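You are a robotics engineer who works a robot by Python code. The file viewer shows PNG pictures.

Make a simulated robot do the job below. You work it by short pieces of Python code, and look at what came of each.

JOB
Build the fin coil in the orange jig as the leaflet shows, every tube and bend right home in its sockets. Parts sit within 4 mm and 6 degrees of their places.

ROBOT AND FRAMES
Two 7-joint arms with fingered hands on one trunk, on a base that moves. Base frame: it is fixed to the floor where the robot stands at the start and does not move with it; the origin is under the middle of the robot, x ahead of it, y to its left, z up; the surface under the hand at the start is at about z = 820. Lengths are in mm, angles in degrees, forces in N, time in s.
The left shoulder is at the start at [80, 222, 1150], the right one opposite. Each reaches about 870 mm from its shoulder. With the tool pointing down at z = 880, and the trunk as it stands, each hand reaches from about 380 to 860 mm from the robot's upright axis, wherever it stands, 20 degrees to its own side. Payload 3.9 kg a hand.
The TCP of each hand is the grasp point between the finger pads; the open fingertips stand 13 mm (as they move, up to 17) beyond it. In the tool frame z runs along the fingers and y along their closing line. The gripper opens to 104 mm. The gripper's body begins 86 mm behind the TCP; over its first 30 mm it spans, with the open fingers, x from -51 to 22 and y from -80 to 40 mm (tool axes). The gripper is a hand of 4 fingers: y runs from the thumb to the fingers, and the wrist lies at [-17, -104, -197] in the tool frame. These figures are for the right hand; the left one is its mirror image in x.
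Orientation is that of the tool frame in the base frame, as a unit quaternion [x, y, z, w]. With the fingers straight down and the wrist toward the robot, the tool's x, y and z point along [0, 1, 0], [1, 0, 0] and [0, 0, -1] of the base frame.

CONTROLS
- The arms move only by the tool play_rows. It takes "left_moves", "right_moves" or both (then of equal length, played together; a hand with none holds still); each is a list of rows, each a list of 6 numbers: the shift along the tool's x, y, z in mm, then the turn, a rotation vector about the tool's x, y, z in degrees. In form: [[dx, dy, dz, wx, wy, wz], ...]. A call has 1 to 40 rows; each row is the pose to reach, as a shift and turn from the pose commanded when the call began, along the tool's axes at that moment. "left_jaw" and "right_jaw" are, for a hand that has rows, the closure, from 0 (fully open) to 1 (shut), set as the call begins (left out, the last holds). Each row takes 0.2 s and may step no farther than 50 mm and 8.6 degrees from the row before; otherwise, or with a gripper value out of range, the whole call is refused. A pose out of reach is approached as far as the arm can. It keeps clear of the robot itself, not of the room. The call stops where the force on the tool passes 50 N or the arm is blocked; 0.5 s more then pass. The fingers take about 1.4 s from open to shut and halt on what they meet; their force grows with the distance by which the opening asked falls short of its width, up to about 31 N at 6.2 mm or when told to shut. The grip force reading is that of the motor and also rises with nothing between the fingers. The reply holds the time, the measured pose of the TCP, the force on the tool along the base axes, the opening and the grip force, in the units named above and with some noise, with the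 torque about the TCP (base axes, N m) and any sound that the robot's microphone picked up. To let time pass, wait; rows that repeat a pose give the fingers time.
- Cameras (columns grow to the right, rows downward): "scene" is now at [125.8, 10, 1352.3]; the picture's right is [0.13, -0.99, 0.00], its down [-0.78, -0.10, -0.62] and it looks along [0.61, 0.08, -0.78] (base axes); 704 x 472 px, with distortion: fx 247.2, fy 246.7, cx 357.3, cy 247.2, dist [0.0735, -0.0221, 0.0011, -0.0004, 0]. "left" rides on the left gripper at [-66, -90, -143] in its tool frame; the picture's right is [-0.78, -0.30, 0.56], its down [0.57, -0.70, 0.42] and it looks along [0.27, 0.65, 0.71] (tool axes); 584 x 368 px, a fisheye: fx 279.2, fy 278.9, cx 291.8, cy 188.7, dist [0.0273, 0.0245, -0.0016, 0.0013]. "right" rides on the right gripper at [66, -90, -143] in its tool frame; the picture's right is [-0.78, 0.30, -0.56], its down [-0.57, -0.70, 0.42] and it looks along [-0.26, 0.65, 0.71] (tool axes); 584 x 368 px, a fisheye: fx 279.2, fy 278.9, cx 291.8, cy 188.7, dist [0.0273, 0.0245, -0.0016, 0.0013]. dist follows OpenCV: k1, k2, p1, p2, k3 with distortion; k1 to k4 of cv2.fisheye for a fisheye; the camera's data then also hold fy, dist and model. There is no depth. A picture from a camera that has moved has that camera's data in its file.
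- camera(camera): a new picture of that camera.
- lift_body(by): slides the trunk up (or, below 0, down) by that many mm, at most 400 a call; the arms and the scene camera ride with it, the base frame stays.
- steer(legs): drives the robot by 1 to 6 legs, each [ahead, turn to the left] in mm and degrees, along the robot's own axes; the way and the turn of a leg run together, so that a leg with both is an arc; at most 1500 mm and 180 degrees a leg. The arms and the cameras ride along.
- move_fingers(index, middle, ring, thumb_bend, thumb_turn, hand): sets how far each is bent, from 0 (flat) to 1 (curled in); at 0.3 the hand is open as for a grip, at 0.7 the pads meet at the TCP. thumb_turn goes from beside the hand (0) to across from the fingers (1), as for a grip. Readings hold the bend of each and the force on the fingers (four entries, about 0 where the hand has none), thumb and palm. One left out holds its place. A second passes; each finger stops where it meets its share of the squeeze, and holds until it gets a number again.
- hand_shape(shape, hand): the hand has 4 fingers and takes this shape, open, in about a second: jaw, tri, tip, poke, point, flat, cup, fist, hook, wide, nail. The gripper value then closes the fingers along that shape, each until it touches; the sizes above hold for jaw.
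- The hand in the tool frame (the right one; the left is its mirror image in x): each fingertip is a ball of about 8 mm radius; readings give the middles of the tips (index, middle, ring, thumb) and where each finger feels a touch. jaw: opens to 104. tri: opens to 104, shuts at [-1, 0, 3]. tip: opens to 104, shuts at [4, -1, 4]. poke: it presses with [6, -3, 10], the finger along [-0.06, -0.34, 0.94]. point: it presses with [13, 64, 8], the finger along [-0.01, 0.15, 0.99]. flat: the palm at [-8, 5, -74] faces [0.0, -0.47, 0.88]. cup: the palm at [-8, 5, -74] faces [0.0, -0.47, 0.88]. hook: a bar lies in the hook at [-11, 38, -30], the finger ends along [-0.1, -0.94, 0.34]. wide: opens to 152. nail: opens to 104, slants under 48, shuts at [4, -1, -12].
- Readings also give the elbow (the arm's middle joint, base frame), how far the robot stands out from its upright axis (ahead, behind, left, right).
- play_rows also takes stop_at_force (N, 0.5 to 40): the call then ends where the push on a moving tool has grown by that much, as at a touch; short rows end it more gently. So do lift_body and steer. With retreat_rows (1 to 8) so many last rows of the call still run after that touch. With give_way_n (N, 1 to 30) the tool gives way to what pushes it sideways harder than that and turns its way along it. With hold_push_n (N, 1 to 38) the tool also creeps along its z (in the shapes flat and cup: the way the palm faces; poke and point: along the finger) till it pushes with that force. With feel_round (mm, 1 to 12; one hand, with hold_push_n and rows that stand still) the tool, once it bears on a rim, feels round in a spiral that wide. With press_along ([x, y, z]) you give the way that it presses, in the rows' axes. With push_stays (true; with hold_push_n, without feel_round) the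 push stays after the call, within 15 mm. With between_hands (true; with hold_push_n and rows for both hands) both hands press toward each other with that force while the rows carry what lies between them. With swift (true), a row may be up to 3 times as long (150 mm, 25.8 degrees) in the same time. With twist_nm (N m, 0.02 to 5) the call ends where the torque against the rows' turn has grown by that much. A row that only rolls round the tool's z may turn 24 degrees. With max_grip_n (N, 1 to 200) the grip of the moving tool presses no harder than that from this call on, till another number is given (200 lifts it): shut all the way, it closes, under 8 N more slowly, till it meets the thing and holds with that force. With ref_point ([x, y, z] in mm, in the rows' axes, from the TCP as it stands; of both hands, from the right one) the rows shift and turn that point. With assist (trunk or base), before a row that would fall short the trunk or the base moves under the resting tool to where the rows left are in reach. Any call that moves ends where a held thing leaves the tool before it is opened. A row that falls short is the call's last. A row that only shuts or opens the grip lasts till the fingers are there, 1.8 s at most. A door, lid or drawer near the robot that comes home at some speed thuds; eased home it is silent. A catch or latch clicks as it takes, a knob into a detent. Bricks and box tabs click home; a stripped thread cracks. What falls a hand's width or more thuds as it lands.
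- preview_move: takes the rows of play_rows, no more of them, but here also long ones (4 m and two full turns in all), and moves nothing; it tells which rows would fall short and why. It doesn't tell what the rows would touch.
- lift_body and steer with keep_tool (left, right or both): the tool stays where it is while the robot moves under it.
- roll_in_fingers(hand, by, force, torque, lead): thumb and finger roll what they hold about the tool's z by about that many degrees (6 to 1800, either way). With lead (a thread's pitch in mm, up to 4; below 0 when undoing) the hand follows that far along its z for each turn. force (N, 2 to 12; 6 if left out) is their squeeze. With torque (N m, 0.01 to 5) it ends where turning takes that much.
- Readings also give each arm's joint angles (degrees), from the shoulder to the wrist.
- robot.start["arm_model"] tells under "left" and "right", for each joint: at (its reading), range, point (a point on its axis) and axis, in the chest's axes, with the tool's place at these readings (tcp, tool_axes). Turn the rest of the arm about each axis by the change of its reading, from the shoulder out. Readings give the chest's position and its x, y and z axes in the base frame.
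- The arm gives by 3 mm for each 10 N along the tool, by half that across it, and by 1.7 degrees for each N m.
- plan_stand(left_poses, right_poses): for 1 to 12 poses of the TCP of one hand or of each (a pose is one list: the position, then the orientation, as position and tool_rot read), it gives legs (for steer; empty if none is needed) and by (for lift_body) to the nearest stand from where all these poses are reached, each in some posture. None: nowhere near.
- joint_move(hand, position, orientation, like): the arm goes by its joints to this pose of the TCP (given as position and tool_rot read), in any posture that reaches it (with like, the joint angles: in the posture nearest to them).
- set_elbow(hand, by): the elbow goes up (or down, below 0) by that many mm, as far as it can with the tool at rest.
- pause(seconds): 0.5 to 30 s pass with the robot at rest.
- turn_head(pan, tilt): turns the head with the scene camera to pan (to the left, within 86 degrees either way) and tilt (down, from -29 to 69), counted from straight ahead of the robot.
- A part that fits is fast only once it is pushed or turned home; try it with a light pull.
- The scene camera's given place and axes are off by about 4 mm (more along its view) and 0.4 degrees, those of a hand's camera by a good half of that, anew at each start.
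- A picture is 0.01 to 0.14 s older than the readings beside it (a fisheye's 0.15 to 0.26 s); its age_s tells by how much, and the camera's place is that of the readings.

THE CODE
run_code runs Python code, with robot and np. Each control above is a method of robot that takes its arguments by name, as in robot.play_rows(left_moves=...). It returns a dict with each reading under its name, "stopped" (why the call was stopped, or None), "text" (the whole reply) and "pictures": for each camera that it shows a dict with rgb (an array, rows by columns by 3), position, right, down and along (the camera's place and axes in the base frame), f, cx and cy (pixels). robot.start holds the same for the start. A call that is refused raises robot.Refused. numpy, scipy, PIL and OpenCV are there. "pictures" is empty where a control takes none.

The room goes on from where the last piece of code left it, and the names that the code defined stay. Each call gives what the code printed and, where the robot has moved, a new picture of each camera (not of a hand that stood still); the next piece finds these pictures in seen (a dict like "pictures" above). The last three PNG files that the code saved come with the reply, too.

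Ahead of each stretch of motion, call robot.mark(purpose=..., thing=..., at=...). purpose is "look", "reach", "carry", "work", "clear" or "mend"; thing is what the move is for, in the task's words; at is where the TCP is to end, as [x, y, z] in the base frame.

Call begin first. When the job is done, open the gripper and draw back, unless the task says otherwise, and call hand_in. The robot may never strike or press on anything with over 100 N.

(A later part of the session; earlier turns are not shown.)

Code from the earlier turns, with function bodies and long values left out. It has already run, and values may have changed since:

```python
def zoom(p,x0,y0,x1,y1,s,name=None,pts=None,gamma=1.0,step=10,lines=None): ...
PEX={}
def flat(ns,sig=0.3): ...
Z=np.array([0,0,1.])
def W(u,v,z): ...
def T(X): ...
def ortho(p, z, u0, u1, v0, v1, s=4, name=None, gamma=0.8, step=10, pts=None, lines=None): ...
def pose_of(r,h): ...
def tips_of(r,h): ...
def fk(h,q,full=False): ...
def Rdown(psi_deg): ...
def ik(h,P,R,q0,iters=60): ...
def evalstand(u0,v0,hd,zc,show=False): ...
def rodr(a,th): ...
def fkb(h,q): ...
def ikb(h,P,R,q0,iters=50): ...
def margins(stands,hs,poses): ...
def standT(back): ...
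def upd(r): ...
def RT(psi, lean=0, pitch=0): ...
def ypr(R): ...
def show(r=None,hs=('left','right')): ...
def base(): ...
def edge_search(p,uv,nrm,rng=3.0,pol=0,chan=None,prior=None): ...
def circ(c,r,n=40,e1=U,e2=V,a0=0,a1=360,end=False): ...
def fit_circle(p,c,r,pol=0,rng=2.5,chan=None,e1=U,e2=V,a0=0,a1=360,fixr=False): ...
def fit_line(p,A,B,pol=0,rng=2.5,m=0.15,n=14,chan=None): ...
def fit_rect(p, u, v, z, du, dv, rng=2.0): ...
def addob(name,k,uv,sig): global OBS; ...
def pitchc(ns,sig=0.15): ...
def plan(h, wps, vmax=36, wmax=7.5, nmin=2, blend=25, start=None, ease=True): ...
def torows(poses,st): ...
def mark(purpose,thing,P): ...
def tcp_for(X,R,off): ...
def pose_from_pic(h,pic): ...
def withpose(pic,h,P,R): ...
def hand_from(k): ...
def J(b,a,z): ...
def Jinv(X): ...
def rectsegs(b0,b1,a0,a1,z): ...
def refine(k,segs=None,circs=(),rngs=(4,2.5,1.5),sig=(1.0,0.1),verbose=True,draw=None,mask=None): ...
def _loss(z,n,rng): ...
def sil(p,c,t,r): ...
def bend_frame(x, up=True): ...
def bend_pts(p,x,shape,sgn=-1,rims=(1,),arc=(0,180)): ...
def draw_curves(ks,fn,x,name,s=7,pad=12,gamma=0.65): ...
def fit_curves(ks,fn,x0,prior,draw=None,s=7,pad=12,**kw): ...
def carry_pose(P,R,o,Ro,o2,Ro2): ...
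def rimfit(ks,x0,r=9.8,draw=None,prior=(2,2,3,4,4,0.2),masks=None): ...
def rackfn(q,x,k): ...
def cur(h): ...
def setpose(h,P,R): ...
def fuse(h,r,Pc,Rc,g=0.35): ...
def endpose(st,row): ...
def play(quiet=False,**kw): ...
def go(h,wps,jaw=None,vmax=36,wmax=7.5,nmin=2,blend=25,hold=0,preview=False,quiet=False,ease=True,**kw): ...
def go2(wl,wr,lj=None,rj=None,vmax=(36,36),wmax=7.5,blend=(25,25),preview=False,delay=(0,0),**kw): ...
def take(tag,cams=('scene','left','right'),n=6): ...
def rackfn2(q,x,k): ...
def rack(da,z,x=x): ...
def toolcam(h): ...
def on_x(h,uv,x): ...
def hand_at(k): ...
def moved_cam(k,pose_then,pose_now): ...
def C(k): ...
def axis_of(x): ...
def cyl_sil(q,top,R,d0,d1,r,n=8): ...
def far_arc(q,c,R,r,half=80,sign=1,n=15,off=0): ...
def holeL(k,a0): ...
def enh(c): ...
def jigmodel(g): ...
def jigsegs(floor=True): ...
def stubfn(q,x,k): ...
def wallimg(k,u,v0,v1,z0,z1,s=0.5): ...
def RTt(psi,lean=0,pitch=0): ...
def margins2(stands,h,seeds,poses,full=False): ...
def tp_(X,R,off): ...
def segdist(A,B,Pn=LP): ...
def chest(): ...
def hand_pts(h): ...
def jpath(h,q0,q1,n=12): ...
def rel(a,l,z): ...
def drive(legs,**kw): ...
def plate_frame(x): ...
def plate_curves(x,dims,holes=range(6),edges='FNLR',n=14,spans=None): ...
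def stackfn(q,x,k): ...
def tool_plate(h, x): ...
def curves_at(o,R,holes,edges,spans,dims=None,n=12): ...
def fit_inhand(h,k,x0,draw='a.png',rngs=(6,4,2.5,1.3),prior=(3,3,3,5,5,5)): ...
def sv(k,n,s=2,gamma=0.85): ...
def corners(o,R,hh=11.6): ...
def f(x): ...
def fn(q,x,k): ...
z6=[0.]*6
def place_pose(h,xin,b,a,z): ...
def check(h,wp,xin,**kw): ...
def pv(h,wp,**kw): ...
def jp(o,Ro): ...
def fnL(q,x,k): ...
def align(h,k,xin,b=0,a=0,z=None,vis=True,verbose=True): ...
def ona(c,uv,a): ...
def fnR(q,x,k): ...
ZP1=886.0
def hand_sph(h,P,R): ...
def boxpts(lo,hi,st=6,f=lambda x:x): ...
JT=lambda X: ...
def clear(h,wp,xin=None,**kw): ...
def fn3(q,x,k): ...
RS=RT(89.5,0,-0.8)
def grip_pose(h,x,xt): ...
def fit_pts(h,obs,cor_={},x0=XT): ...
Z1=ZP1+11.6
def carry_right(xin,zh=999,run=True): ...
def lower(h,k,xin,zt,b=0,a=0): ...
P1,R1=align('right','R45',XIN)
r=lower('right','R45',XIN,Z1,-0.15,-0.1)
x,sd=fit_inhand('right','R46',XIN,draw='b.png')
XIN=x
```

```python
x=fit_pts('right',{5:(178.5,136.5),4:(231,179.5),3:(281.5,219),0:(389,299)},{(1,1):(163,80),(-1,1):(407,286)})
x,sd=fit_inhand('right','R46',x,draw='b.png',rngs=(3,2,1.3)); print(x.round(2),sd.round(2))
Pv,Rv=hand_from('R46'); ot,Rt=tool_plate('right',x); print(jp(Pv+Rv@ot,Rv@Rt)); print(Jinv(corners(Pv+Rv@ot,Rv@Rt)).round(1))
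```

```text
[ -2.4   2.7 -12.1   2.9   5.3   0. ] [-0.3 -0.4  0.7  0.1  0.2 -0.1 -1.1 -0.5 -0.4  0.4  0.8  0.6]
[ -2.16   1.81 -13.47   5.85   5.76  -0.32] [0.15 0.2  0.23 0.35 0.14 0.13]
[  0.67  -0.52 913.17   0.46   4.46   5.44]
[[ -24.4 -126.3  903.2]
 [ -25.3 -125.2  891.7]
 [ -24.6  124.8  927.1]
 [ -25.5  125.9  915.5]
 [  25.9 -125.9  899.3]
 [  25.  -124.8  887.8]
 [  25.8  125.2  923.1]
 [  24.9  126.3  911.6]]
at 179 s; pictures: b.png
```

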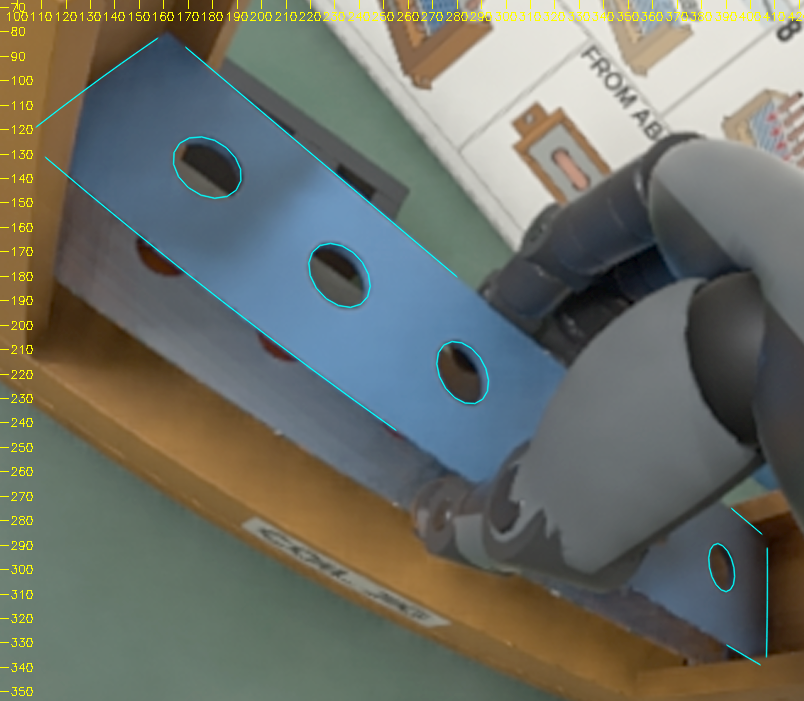

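```python
P0,R0=cur('right')
mark('clear','blue fin',J(0,0,950))
r=play(quiet=True,right_moves=[z6]*2,right_jaw=0.40)
take(47,('right',))
x,sd=fit_inhand('right','R47',[0,0,2,1,0,0],draw='b.png'); print(x.round(2),sd.round(2))
refine('R47',segs=jigsegs(False)); align('right','R47',x); print(r['text'][-300:])
```

```text
[-1.51  0.84  1.36  1.44  0.34 -0.22] [0.14 0.21 0.3  0.47 0.18 0.13]
R47 ex [-0.83 -0.17 -0.75  0.05 -0.08  0.04] inl 70 / 86 med 0.14
plate in jig [  0.1    0.01 898.75   0.11   0.07  -0.03]
.0, -100.0]
trunk travel left (down, up): [-597.0, 343.0]
robot x, y, heading: [-96.8, -112.1, 3.2]
stands out: [518.0, 235.0, 576.0, 307.0]
chest position: [-94.7, -113.5, 1143.3]
chest axes: [[0.9981, 0.0618, -0.0001], [-0.0618, 0.9981, -0.0001], [0.0001, 0.0002, 1.0]]
head pan, tilt: [-8.0, 50.1]
at 180 s; pictures: scene, right, b.png
```

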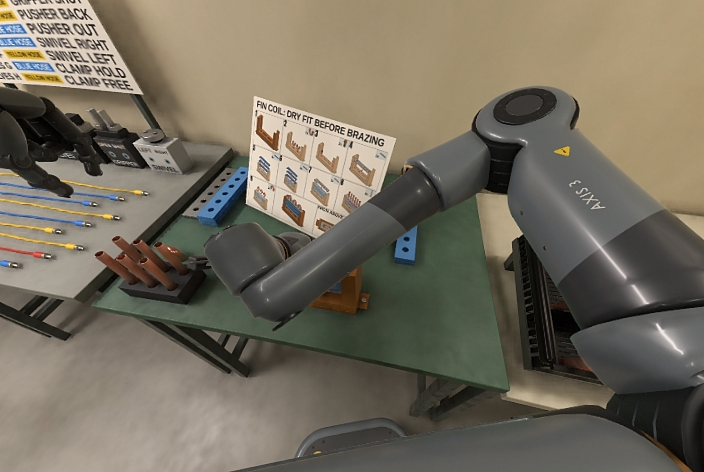

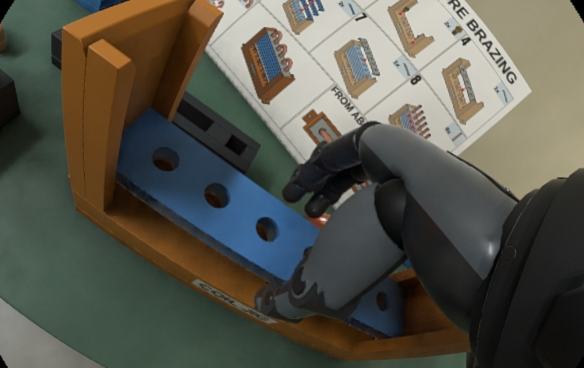

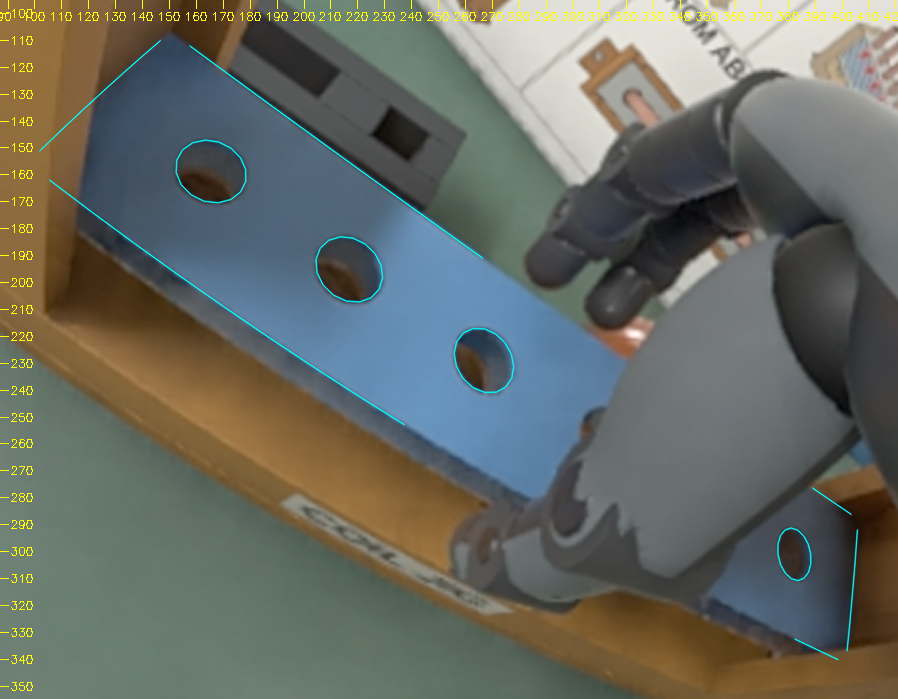

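```python
def to_stack(ztop,tag):
    P0,R0=cur('right')
    wS=[(P0+40*Z,R0),(J(6,-10,1005),RT(1,0,-0.5)),(W(425,-55,1008),RT(20,0,-1)),(W(512,-185,965),RT(58,0,-1)),(W(584.5,-155,ztop+40),RS),(W(584.5,-149.5,ztop+19),RS)]
    if P0[2]>950: wS=wS[1:]
    if not clear('right',wS,vmax=44,wmax=8.3): return
    mark('reach','blue fin',W(584.5,-149.5,ztop+1))
    r=go('right',wS,vmax=44,wmax=8.3,hold=1,quiet=True); print(r['stopped'])
    take(tag,('right','scene'))
    x,sd=fit_inhand('right','R%d'%tag,[0,-1,19,0.8,0,0],draw='b.png',rngs=(6,4,2.5,1.3)); print(x.round(2),sd.round(2))
    P,R=cur('right'); ot,Rt=tool_plate('right',x); print('top at',T(P+R@ot),'TCP',T(P)); return x
x=to_stack(844,48); zoom(C('S48'),200,200,400,330,6,'a.png',gamma=0.8,step=20);
```

```text
17 every row is in reach {'leaf': (29, 'row', 8, 'part', 3), 'post': (17, 'row', 5, 'part', 7), 'tubes': (190, 'row', 0, 'part', 14)}
None
[ 0.92 -0.08 19.78  1.39 -0.21  0.73] [0.14 0.15 0.23 0.4  0.15 0.1 ]
top at [ 583.52 -148.75  843.5 ] TCP [ 584.44 -148.98  863.28]
at 184 s; pictures: scene, right, b.png, a.png
```

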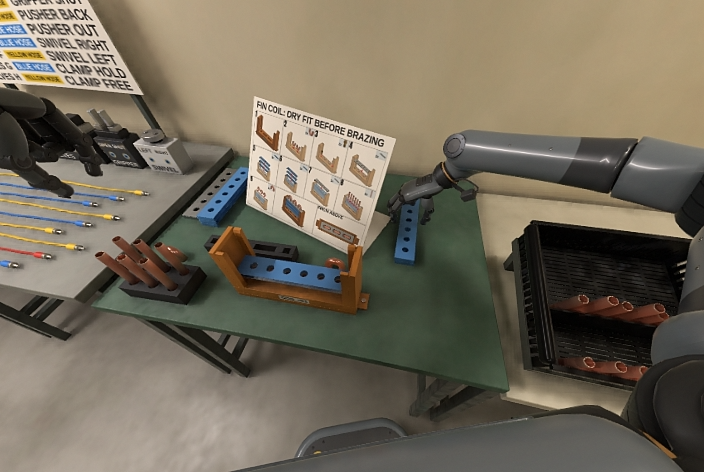

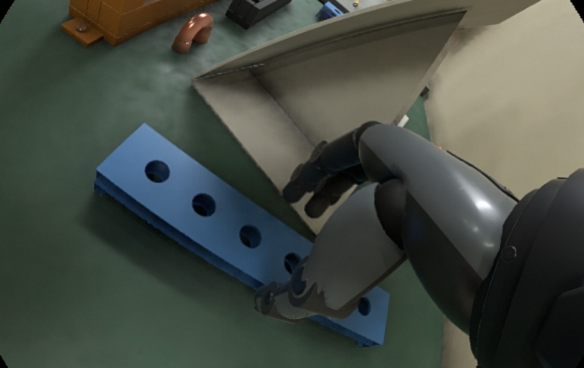

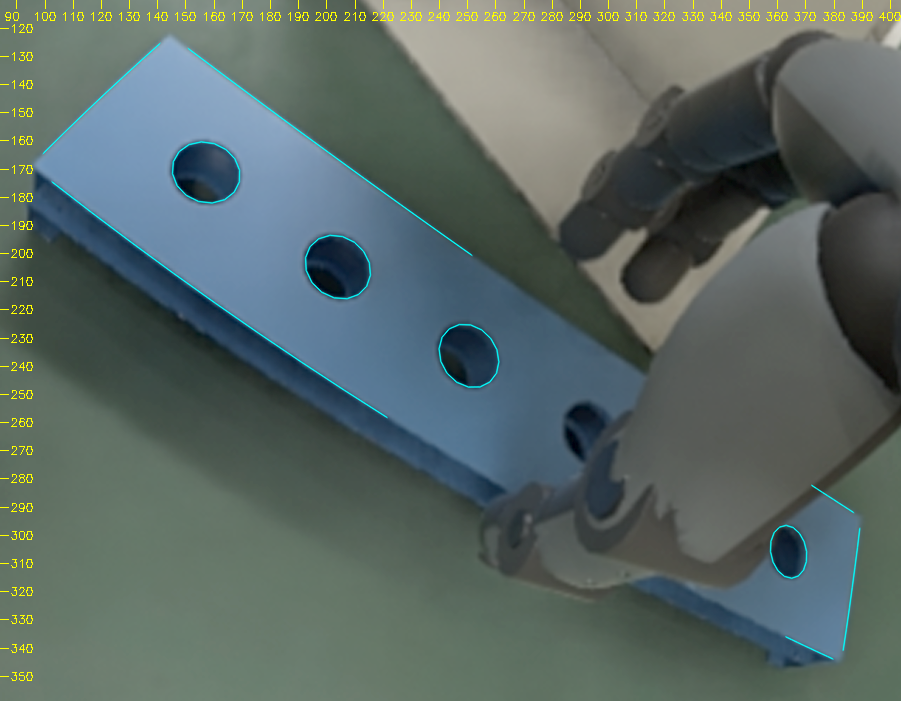

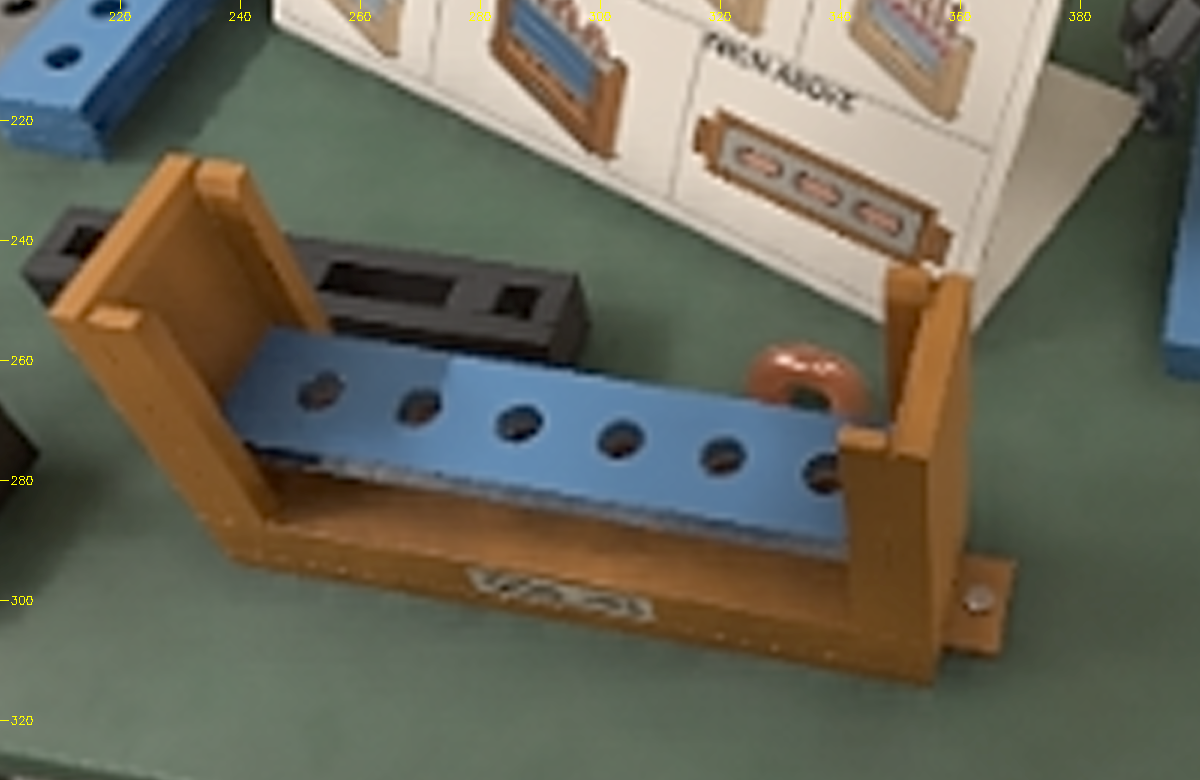

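```python
XT=[-0.4,-0.8,1.4,1.0,0,0]
def grip_fin(h,x,tag,dz=0):
    PG,RG=grip_pose(h,x,XT); PG=PG+dz*Z
    r=go(h,[(PG,RG)],vmax=11,quiet=True)
    r=play(**{h+'_moves':[z6]*5,h+'_jaw':1.0},max_grip_n=5)
    take(tag,(h,)); k=h[0].upper()+str(tag)
    x,sd=fit_inhand(h,k,XT,draw='c.png'); print(x.round(2),sd.round(2))
    ff=r[h+'_finger forces']
    ok=-0.8<x[2]<2.8 and abs(x[3]-1)<2 and abs(x[4])<2 and min(ff[0],ff[1])>1 and sd[2]<0.35
    return x,ok
XIN,ok=grip_fin('right',x,49,0.2)
Z2=ZP1+0.5+24
if ok:
    mark('carry','blue fin',J(0,0,Z2+2))
    r=carry_right(XIN)
    take(50,('right',))
    x,sd=fit_inhand('right','R50',XIN,draw='b.png'); print(x.round(2),sd.round(2)); XIN=x
    refine('R50',segs=jigsegs(False)); align('right','R50',XIN);
```

```text
t 187.5 stopped None
right T [ 582.8 -148.3  844.8] ypr [88.9 -0.1 -0.9] F(T) [-0.7 -0.2 -0.3] M [-0.02  0.    0.02] w 34.4 grip 5.3 tri
   tips [[8.6, 23.2, 3.7], [-11.1, 22.6, 3.4], [-30.0, -5.2, -63.6], [0.0, -22.1, 2.1]] ff [0.2, 0.1, 0.1, 0.0, 0.2, 0.0] bend [0.59, 0.6, 1.0, 0.56, 1.0]
   q [71.1, 71.2, -81.5, 91.9, 123.0, -44.8, -51.3] elbow [ 342. -466. 1166.]
    ['left_mean force: [-0.09, -0.03, 0.05]', 'right_mean force: [0.1, -0.02, 0.08]', "right joints allow a turn about the tool's z of: [20.0, -140.0]"]
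[ 1.78 -4.27 -0.84 11.03 -1.11  2.96] [0.39 0.35 0.5  0.5  0.36 0.32]
at 187 s; pictures: scene, right, c.png
```

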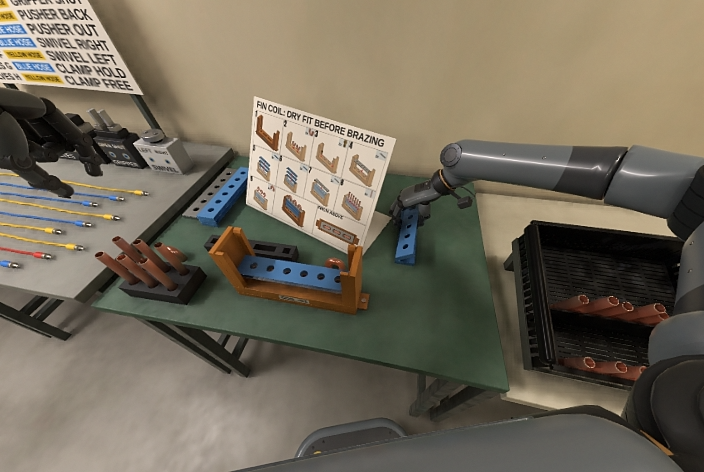

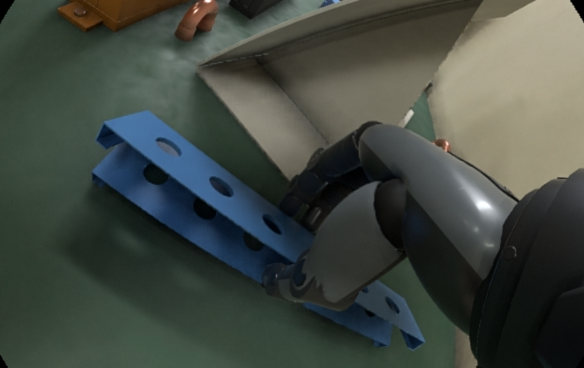

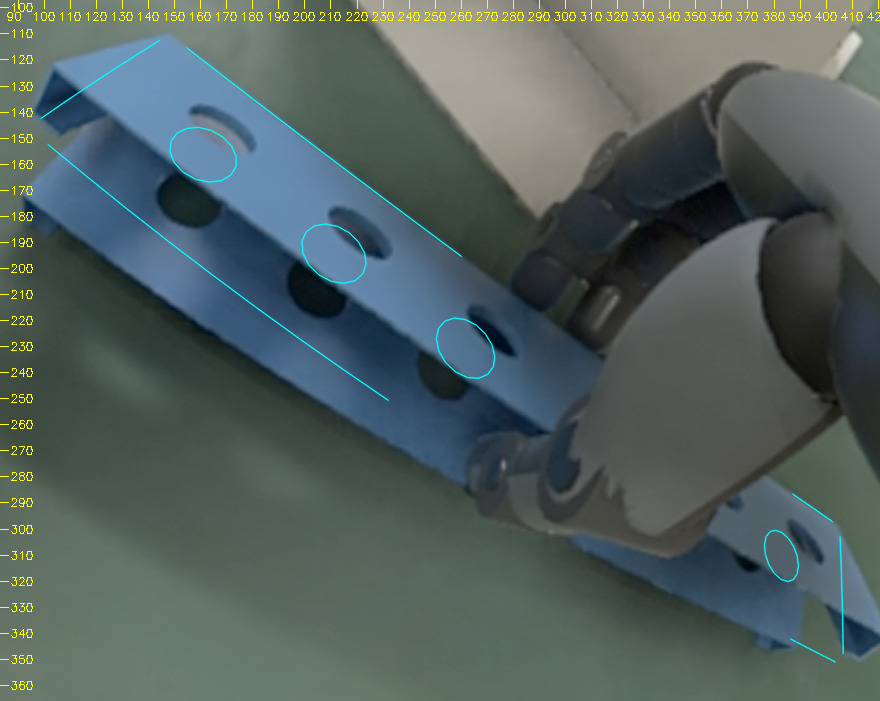

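```python
mark('mend','blue fin',W(584,-149,846))
r=play(right_moves=[z6]*4,right_jaw=0.33)
take(51,('right','scene'))
x,sd=fit_inhand('right','R51',[0,2,1,1,0,0],draw='b.png',rngs=(8,5,2.5,1.3)); print(x.round(2),sd.round(2))
zoom(C('S51'),370,175,450,275,10,'a.png',gamma=0.7);
```

```text
t 189.0 stopped None
right T [ 582.8 -148.3  844.8] ypr [88.9 -0.1 -0.9] F(T) [-0.2  0.2 -1. ] M [0.   0.02 0.  ] w 67.5 grip 0.0 tri
   tips [[10.9, 41.7, 4.6], [-10.2, 41.4, 4.2], [-30.7, -7.3, -53.5], [-0.3, -43.4, 1.9]] ff [0.0, 0.0, 0.0, 0.0, 0.0, 0.1] bend [0.43, 0.44, 0.95, 0.46, 0.99]
   q [71.1, 71.2, -81.5, 91.9, 123.0, -44.8, -51.2] elbow [ 344. -462. 1166.]
    ['left_mean force: [0.0, -0.04, 0.14]', 'right_mean force: [0.09, 0.06, 0.19]', "right joints allow a turn about the tool's z of: [20.0, -140.0]"]
[ 1.29  2.93  2.82 -1.66 -1.64 -1.58] [0.2  0.3  0.43 1.05 0.28 0.2 ]
at 189 s; pictures: scene, right, b.png, a.png
```

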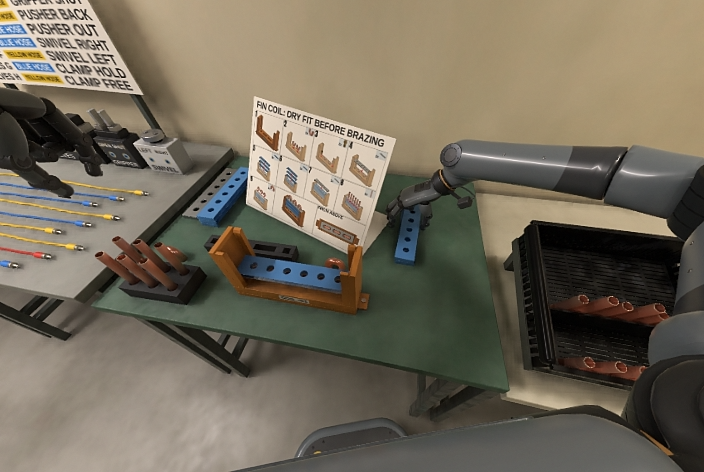

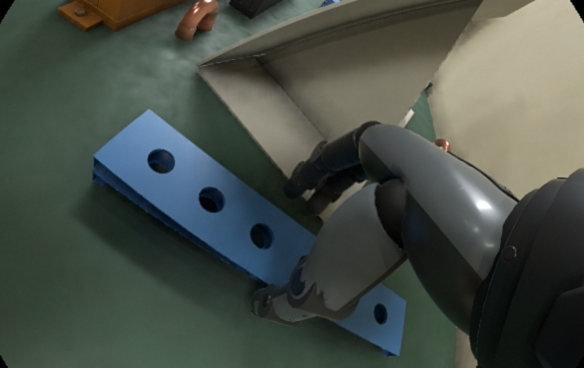

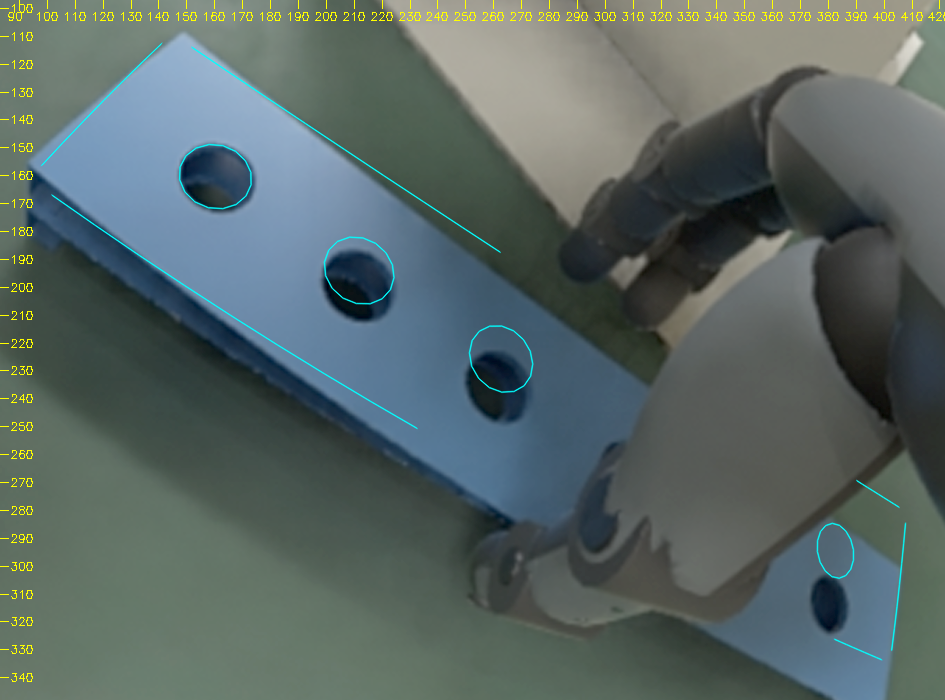

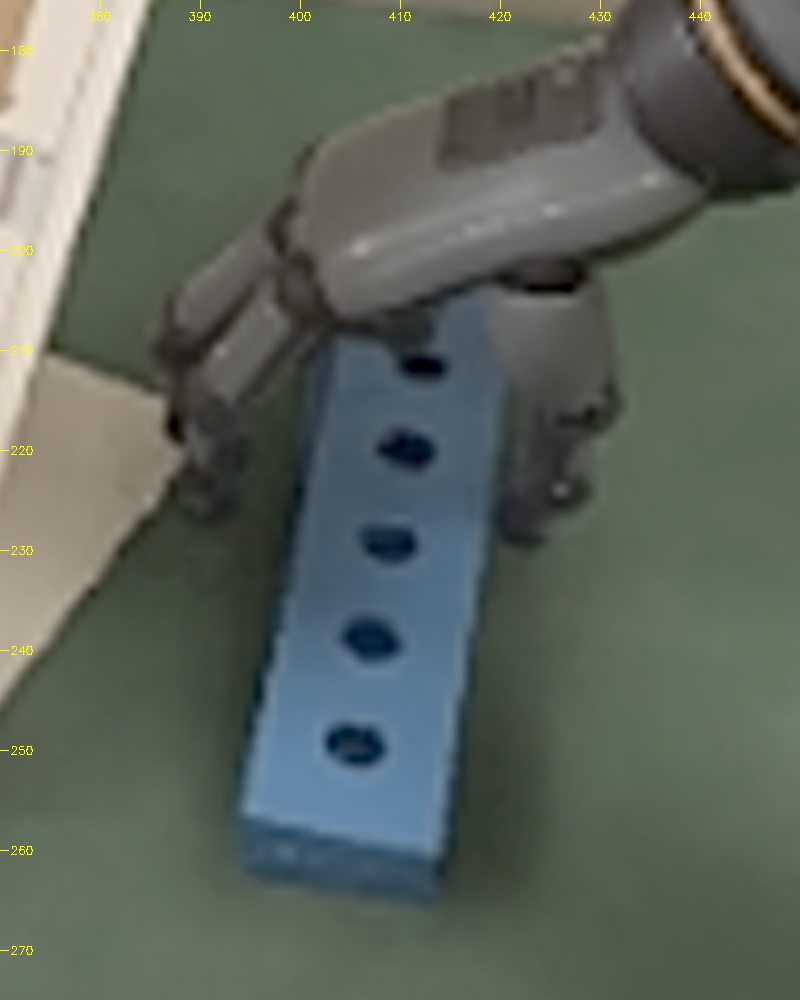

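```python
def fit_multi(h,k,x0,draw='b.png'):
    best=None
    for dy,dw in [(0,0),(-5,0),(5,0),(-5,4),(5,-4),(0,4),(0,-4),(-5,-4),(5,4)]:
        xx=np.array(x0,float); xx[1]+=dy; xx[5]+=dw
        x,sd=fit_inhand(h,k,xx,draw=None); sc=sd[1]*sd[2]*sd[5]
        if best is None or sc<best[0]: best=(sc,x)
        if sd[1]<0.17 and sd[2]<0.25 and sd[5]<0.115: break
    return fit_inhand(h,k,best[1],draw=draw,rngs=(2.5,1.3))
x,sd=fit_multi('right','R51',[0,-1,1,1,0,0]); print(x.round(2),sd.round(2))
# how the fin stood in the failed grip
x49=fit_pts('right',{5:(168,147),4:(221,187),3:(272,224),0:(392,304)},{(1,1):(148,110),(1,-1):(104,121),(-1,-1):(424,341)},[0,0,-10,35,0,0])
o,R=tool_plate('right',x49); print((o+25.25*R[:,0]).round(1),(o-25.25*R[:,0]).round(1))
zoom(C('R51'),240,150,360,330,6,'a.png',gamma=0.55,step=20);
```

```text
[-0.06 -6.45  0.9   1.07 -0.21  2.54] [0.15 0.14 0.2  0.35 0.13 0.09]
[-0.2 -1.1 -8.8 32.   0.4  1.9] [ 0.6 -0.3 -0.  -0.7  0.6 -0.2 -0.9  0.2 -0.2  0.6 -0.6  0.4  0.3  0.2]
[-0.9 20.3  4.6] [  0.6 -22.4 -22.2]
at 189 s; pictures: b.png, a.png
```

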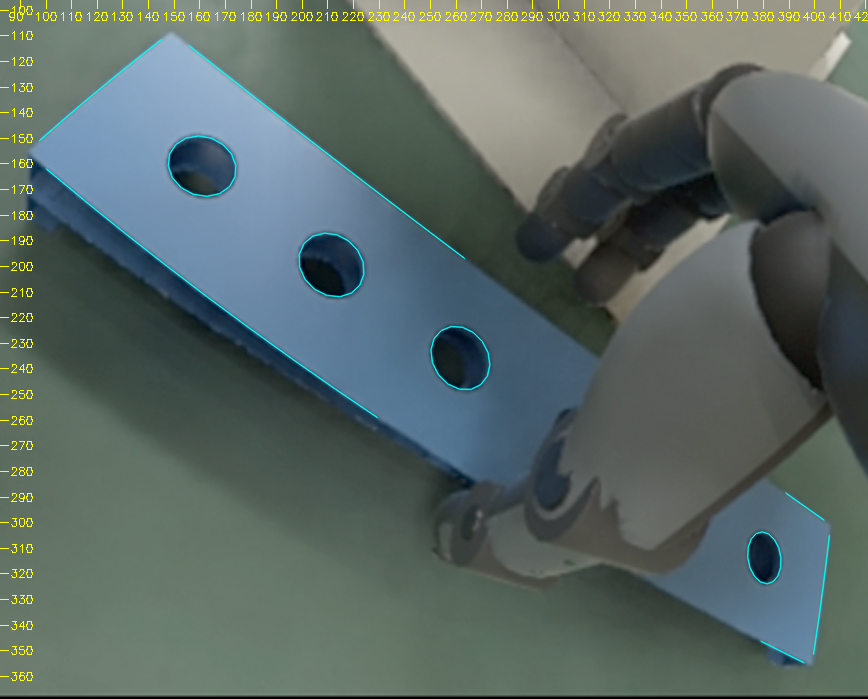

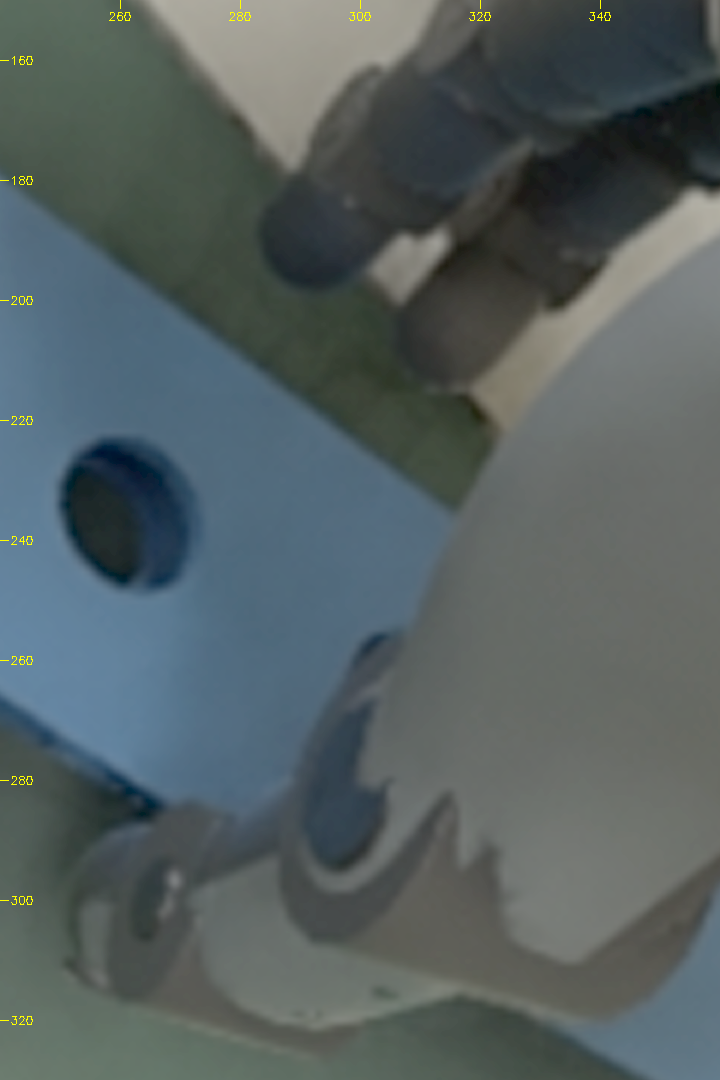

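```python
XT=[-0.4,0.3,1.9,0.6,0,0]
def grip_fin(h,x,tag,dz=0,j=0.56,f=4):
    PG,RG=grip_pose(h,x,XT); PG=PG+dz*Z
    r=go(h,[(PG,RG)],vmax=11,quiet=True)
    r=play(**{h+'_moves':[z6]*3,h+'_jaw':j},max_grip_n=f)
    take(tag,(h,)); k=h[0].upper()+str(tag)
    x,sd=fit_multi(h,k,XT,draw='c.png'); print(x.round(2),sd.round(2))
    ff=r[h+'_finger forces']
    ok=-0.8<x[2]<3.0 and abs(x[3]-1)<2.5 and abs(x[4])<2 and min(ff[0],ff[1])>0.5 and sd[2]<0.35
    return x,ok
XIN,ok=grip_fin('right',x,52); print(ok)
```

```text
t 191.7 stopped None
right T [ 583.5 -154.9  845.6] ypr [86.5 -0.1 -0.5] F(T) [0.1 1.1 1. ] M [-0.01 -0.01 -0.01] w 45.5 grip 1.5 tri
   tips [[8.9, 28.4, 4.5], [-11.3, 30.0, 3.7], [-29.9, -5.6, -60.1], [-0.2, -33.5, 3.1]] ff [1.2, 1.1, 0.0, 0.1, 2.2, 0.0] bend [0.53, 0.53, 0.99, 0.51, 1.0]
   q [71.5, 72.9, -82.5, 93.9, 121.4, -43.1, -48.0] elbow [ 341. -469. 1170.]
    ['left_mean force: [0.16, 0.12, -0.08]', 'right_mean force: [-0.14, 0.03, -0.09]', 'right_touch: [[8.7, 22.8, 4.3], [-10.8, 23.3, 3.9], -, [0.2, -27.2, 3.0]]', "right joints allow a turn about the tool's z of: [20.0, -140.0]"]
[-1.07 -0.15  2.14  0.52 -0.04 -0.04] [0.14 0.14 0.21 0.35 0.13 0.09]
True
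at 192 s; pictures: scene, right, c.png
```

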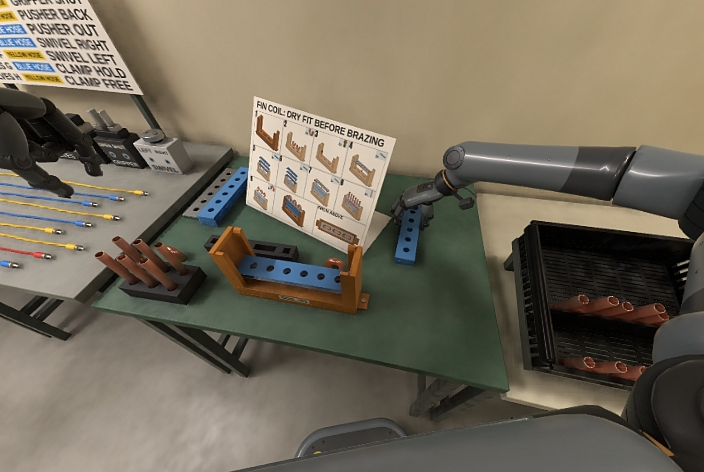

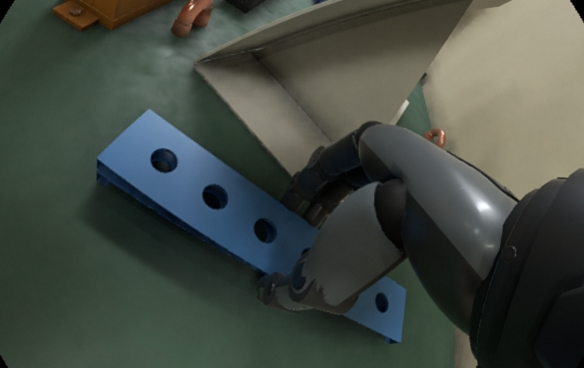

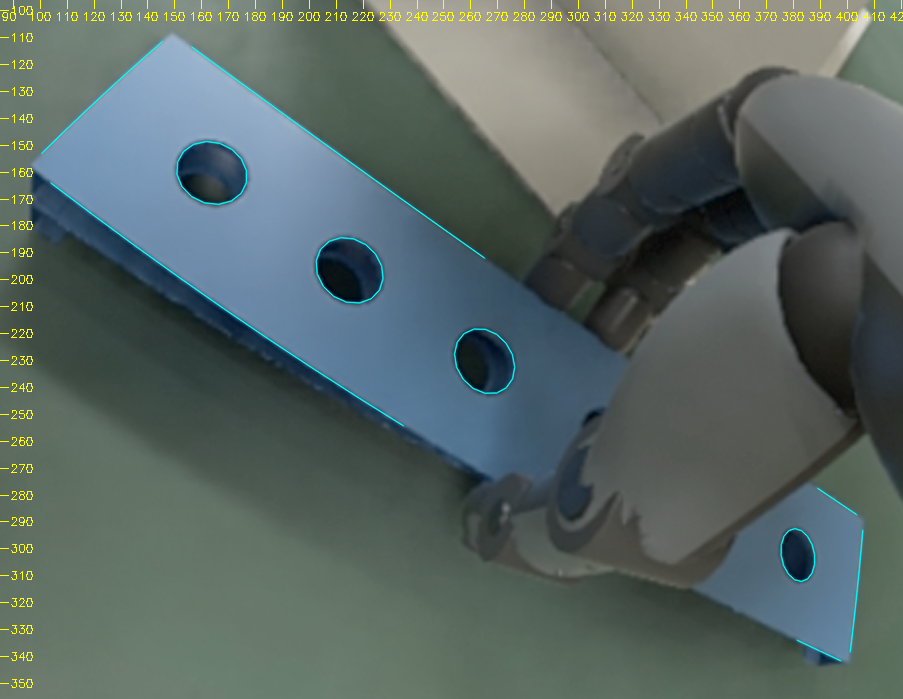

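```python
def lift_check(h,xin,tag,dz=22):
    P0,R0=cur(h); r=play(**{h+'_moves':torows([(P0+d*Z,R0) for d in (5,13,dz)],(P0,R0))})
    take(tag,(h,)); k=h[0].upper()+str(tag)
    x,sd=fit_multi(h,k,xin,draw='c.png'); print(x.round(2),sd.round(2)); ff=r[h+'_finger forces']
    ok=r['stopped'] is None and abs(x[2]-xin[2])<1.3 and abs(x[3]-xin[3])<2.5 and abs(x[4])<3.5 and ff[4]>1.3 and sd[2]<0.35
    return x,ok
def carry_right(xin,zh=999,run=True):
    P0,R0=cur('right'); PJ,RJh=place_pose('right',xin,-0.2,-0.5,zh)
    wp=[(W(578,-158,890),RT(87,0,-1)),(W(558,-178,945),RT(80,0,-1)),(W(500,-172,1004),RT(53,0,-1)),(W(428,-55,1016),RT(20,0,-1)),(W(356,62,1013),RT(3,0,-1)),(PJ,RJh)]
    ok=clear('right',wp,xin,vmax=34,blend=20)
    if ok and run: return go('right',wp,vmax=34,blend=20,hold=1)
mark('carry','blue fin',J(0,0,Z2+2))
XIN,ok=lift_check('right',XIN,53); print(ok)
if ok:
    r=carry_right(XIN)
    take(54,('right',))
    x,sd=fit_multi('right','R54',XIN,draw='b.png'); print(x.round(2),sd.round(2)); XIN=x
    refine('R54',segs=jigsegs(False)); align('right','R54',XIN);
```

```text
t 192.7 stopped None
right T [ 582.9 -156.   869.1] ypr [86.5 -0.1 -0.5] F(T) [-0.9  0.4 -0.8] M [ 0.01 -0.01 -0.01] w 45.7 grip 1.2 tri
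   tips [[8.9, 28.4, 4.5], [-11.3, 30.0, 3.7], [-30.2, -6.9, -56.9], [0.2, -35.4, 3.4]] ff [0.9, 0.8, 0.0, 0.1, 1.9, 0.0] bend [0.53, 0.53, 0.97, 0.51, 1.0]
   q [74.0, 74.5, -83.0, 95.0, 122.5, -44.5, -47.1] elbow [ 337. -472. 1183.]
    ['right_touch: [[8.9, 22.0, 3.5], [-10.7, 22.9, 4.0], -, [0.4, -26.5, 3.3]]', "right joints allow a turn about the tool's z of: [20.0, -140.0]"]
[-1.09 -0.47  2.78  0.41  0.46  0.05] [0.14 0.15 0.21 0.35 0.13 0.1 ]
True
17 every row is in reach {'leaf': (34, 'row', 3, 'part', 4), 'post': (11, 'row', 16, 'part', 53), 'tubes': (135, 'row', 16, 'part', 54)}
t 196.5 stopped None
right T [ 335.6   88.6 1003.5] ypr [-0.1 -0.4 -0.3] F(T) [ 1.5 -0.6 -1.4] M [-0.03 -0.03  0.  ] w 45.8 grip 0.1 tri
   tips [[8.9, 28.4, 4.5], [-10.8, 28.7, 4.5], [-29.8, -7.2, -54.7], [0.2, -35.4, 3.4]] ff [0.6, 0.5, 0.1, 0.0, 1.1, 0.0] bend [0.53, 0.53, 0.96, 0.51, 1.0]
   q [104.2, 34.0, -83.8, 123.0, 72.7, -98.4, 128.7] elbow [ 368. -249. 1254.]
    ['right_touch: [[9.1, 21.8, 4.2], [-11.5, 21.7, 3.9], -, [0.5, -27.7, 2.9]]', "right joints allow a turn about the tool's z of: [70.0, -280.0]"]
[-1.07 -0.75  3.16  0.49 -0.12 -0.16] [0.12 0.16 0.22 0.39 0.13 0.1 ]
R54 ex [ 1.87  0.31  2.01  0.08  0.05 -0.22] inl 75 / 96 med 0.19
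plate in jig [  2.54  -1.42 999.16   0.52   0.17  -0.64]
at 197 s; pictures: scene, right, c.png, b.png
```

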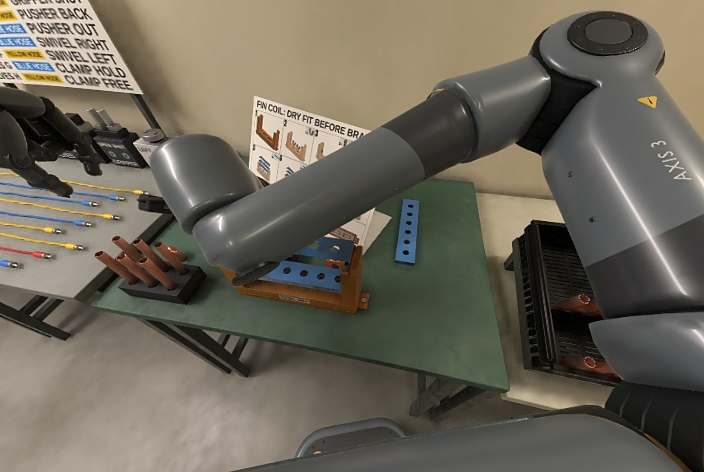

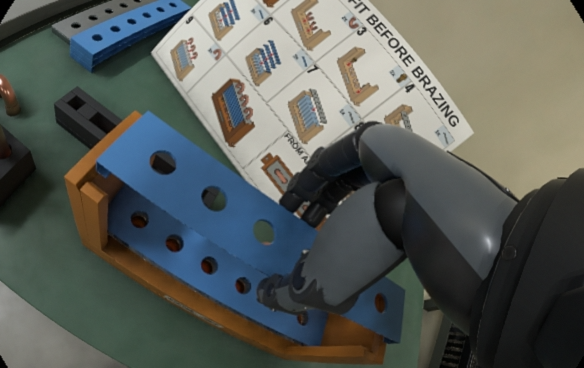

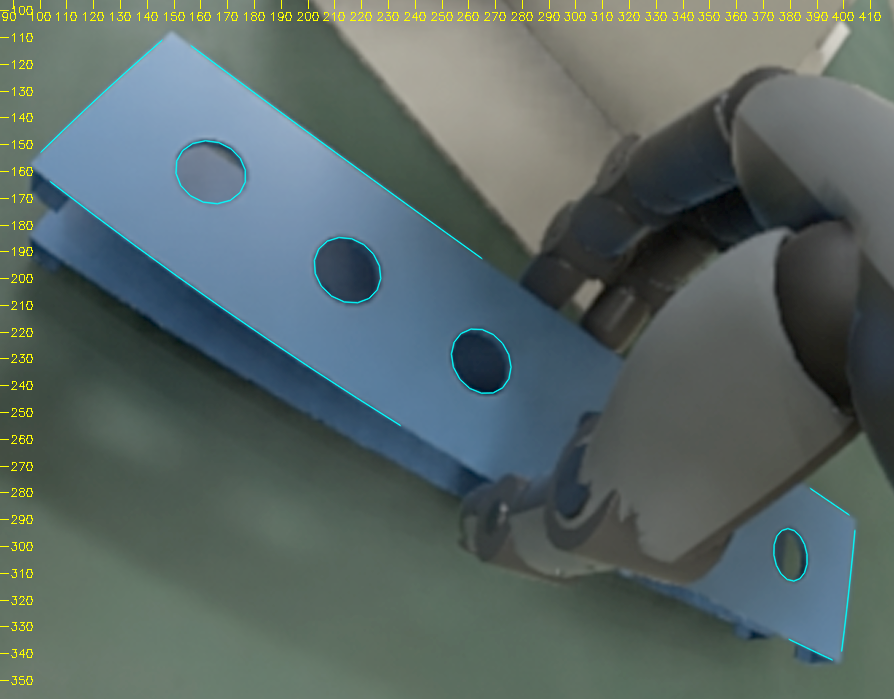

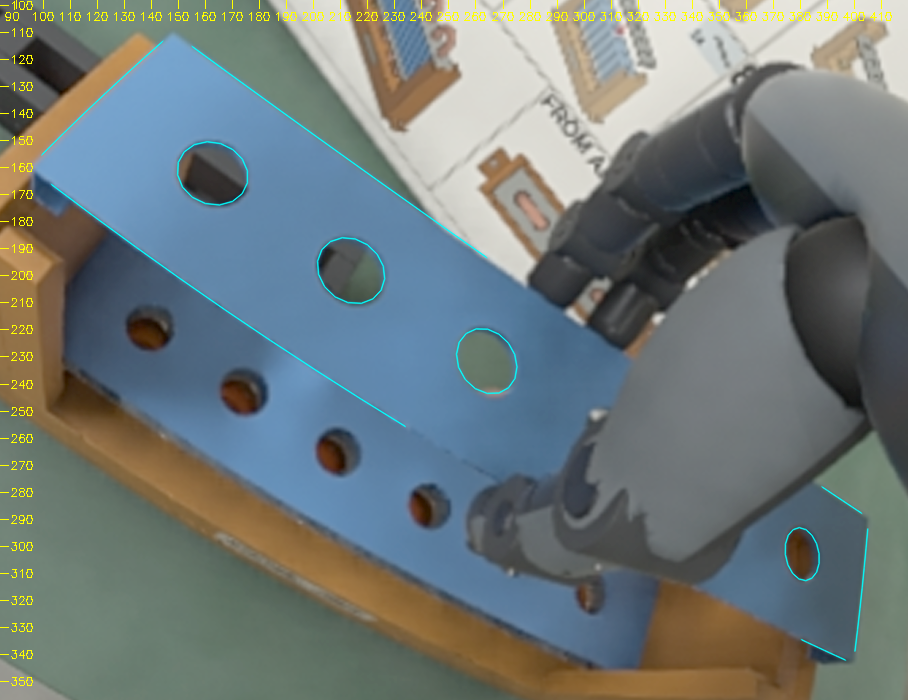

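```python
r=play(right_moves=[z6]*2,right_jaw=0.605,max_grip_n=3.5)
take(55,('right',))
x,sd=fit_multi('right','R55',XIN,draw='b.png'); print(x.round(2),sd.round(2)); XIN=x
refine('R55',segs=jigsegs(False),draw='a.png'); align('right','R55',XIN);
```

```text
t 197.3 stopped None
right T [ 335.8   88.5 1003.7] ypr [ 0.1 -0.4 -0.3] F(T) [0.  0.  0.2] M [-0.04 -0.05  0.  ] w 45.8 grip 3.5 tri
   tips [[8.9, 28.4, 4.5], [-10.8, 28.7, 4.5], [-29.6, -5.3, -59.2], [-0.7, -33.4, 3.3]] ff [1.8, 1.5, 0.0, 0.1, 3.3, 0.0] bend [0.54, 0.53, 0.99, 0.52, 1.0]
   q [104.1, 34.1, -83.7, 123.0, 72.7, -98.4, 128.6] elbow [ 368. -249. 1254.]
    ['left_mean force: [-0.05, 0.32, 0.08]', 'right_mean force: [0.15, -0.2, -0.12]', 'right_touch: [[8.3, 22.8, 4.2], [-10.5, 22.9, 4.3], -, [-0.9, -26.9, 2.8]]', "right joints allow a turn about the tool's z of: [70.0, -280.0]"]
[-0.87 -0.07  2.29  0.7   0.77  0.27] [0.12 0.15 0.2  0.36 0.13 0.1 ]
R55 ex [-0.44 -0.13  0.1  -0.02 -0.01 -0.03] inl 69 / 101 med 0.25
plate in jig [   1.42    1.18 1000.28    0.09    0.44    0.38]
at 197 s; pictures: scene, b.png, a.png
```

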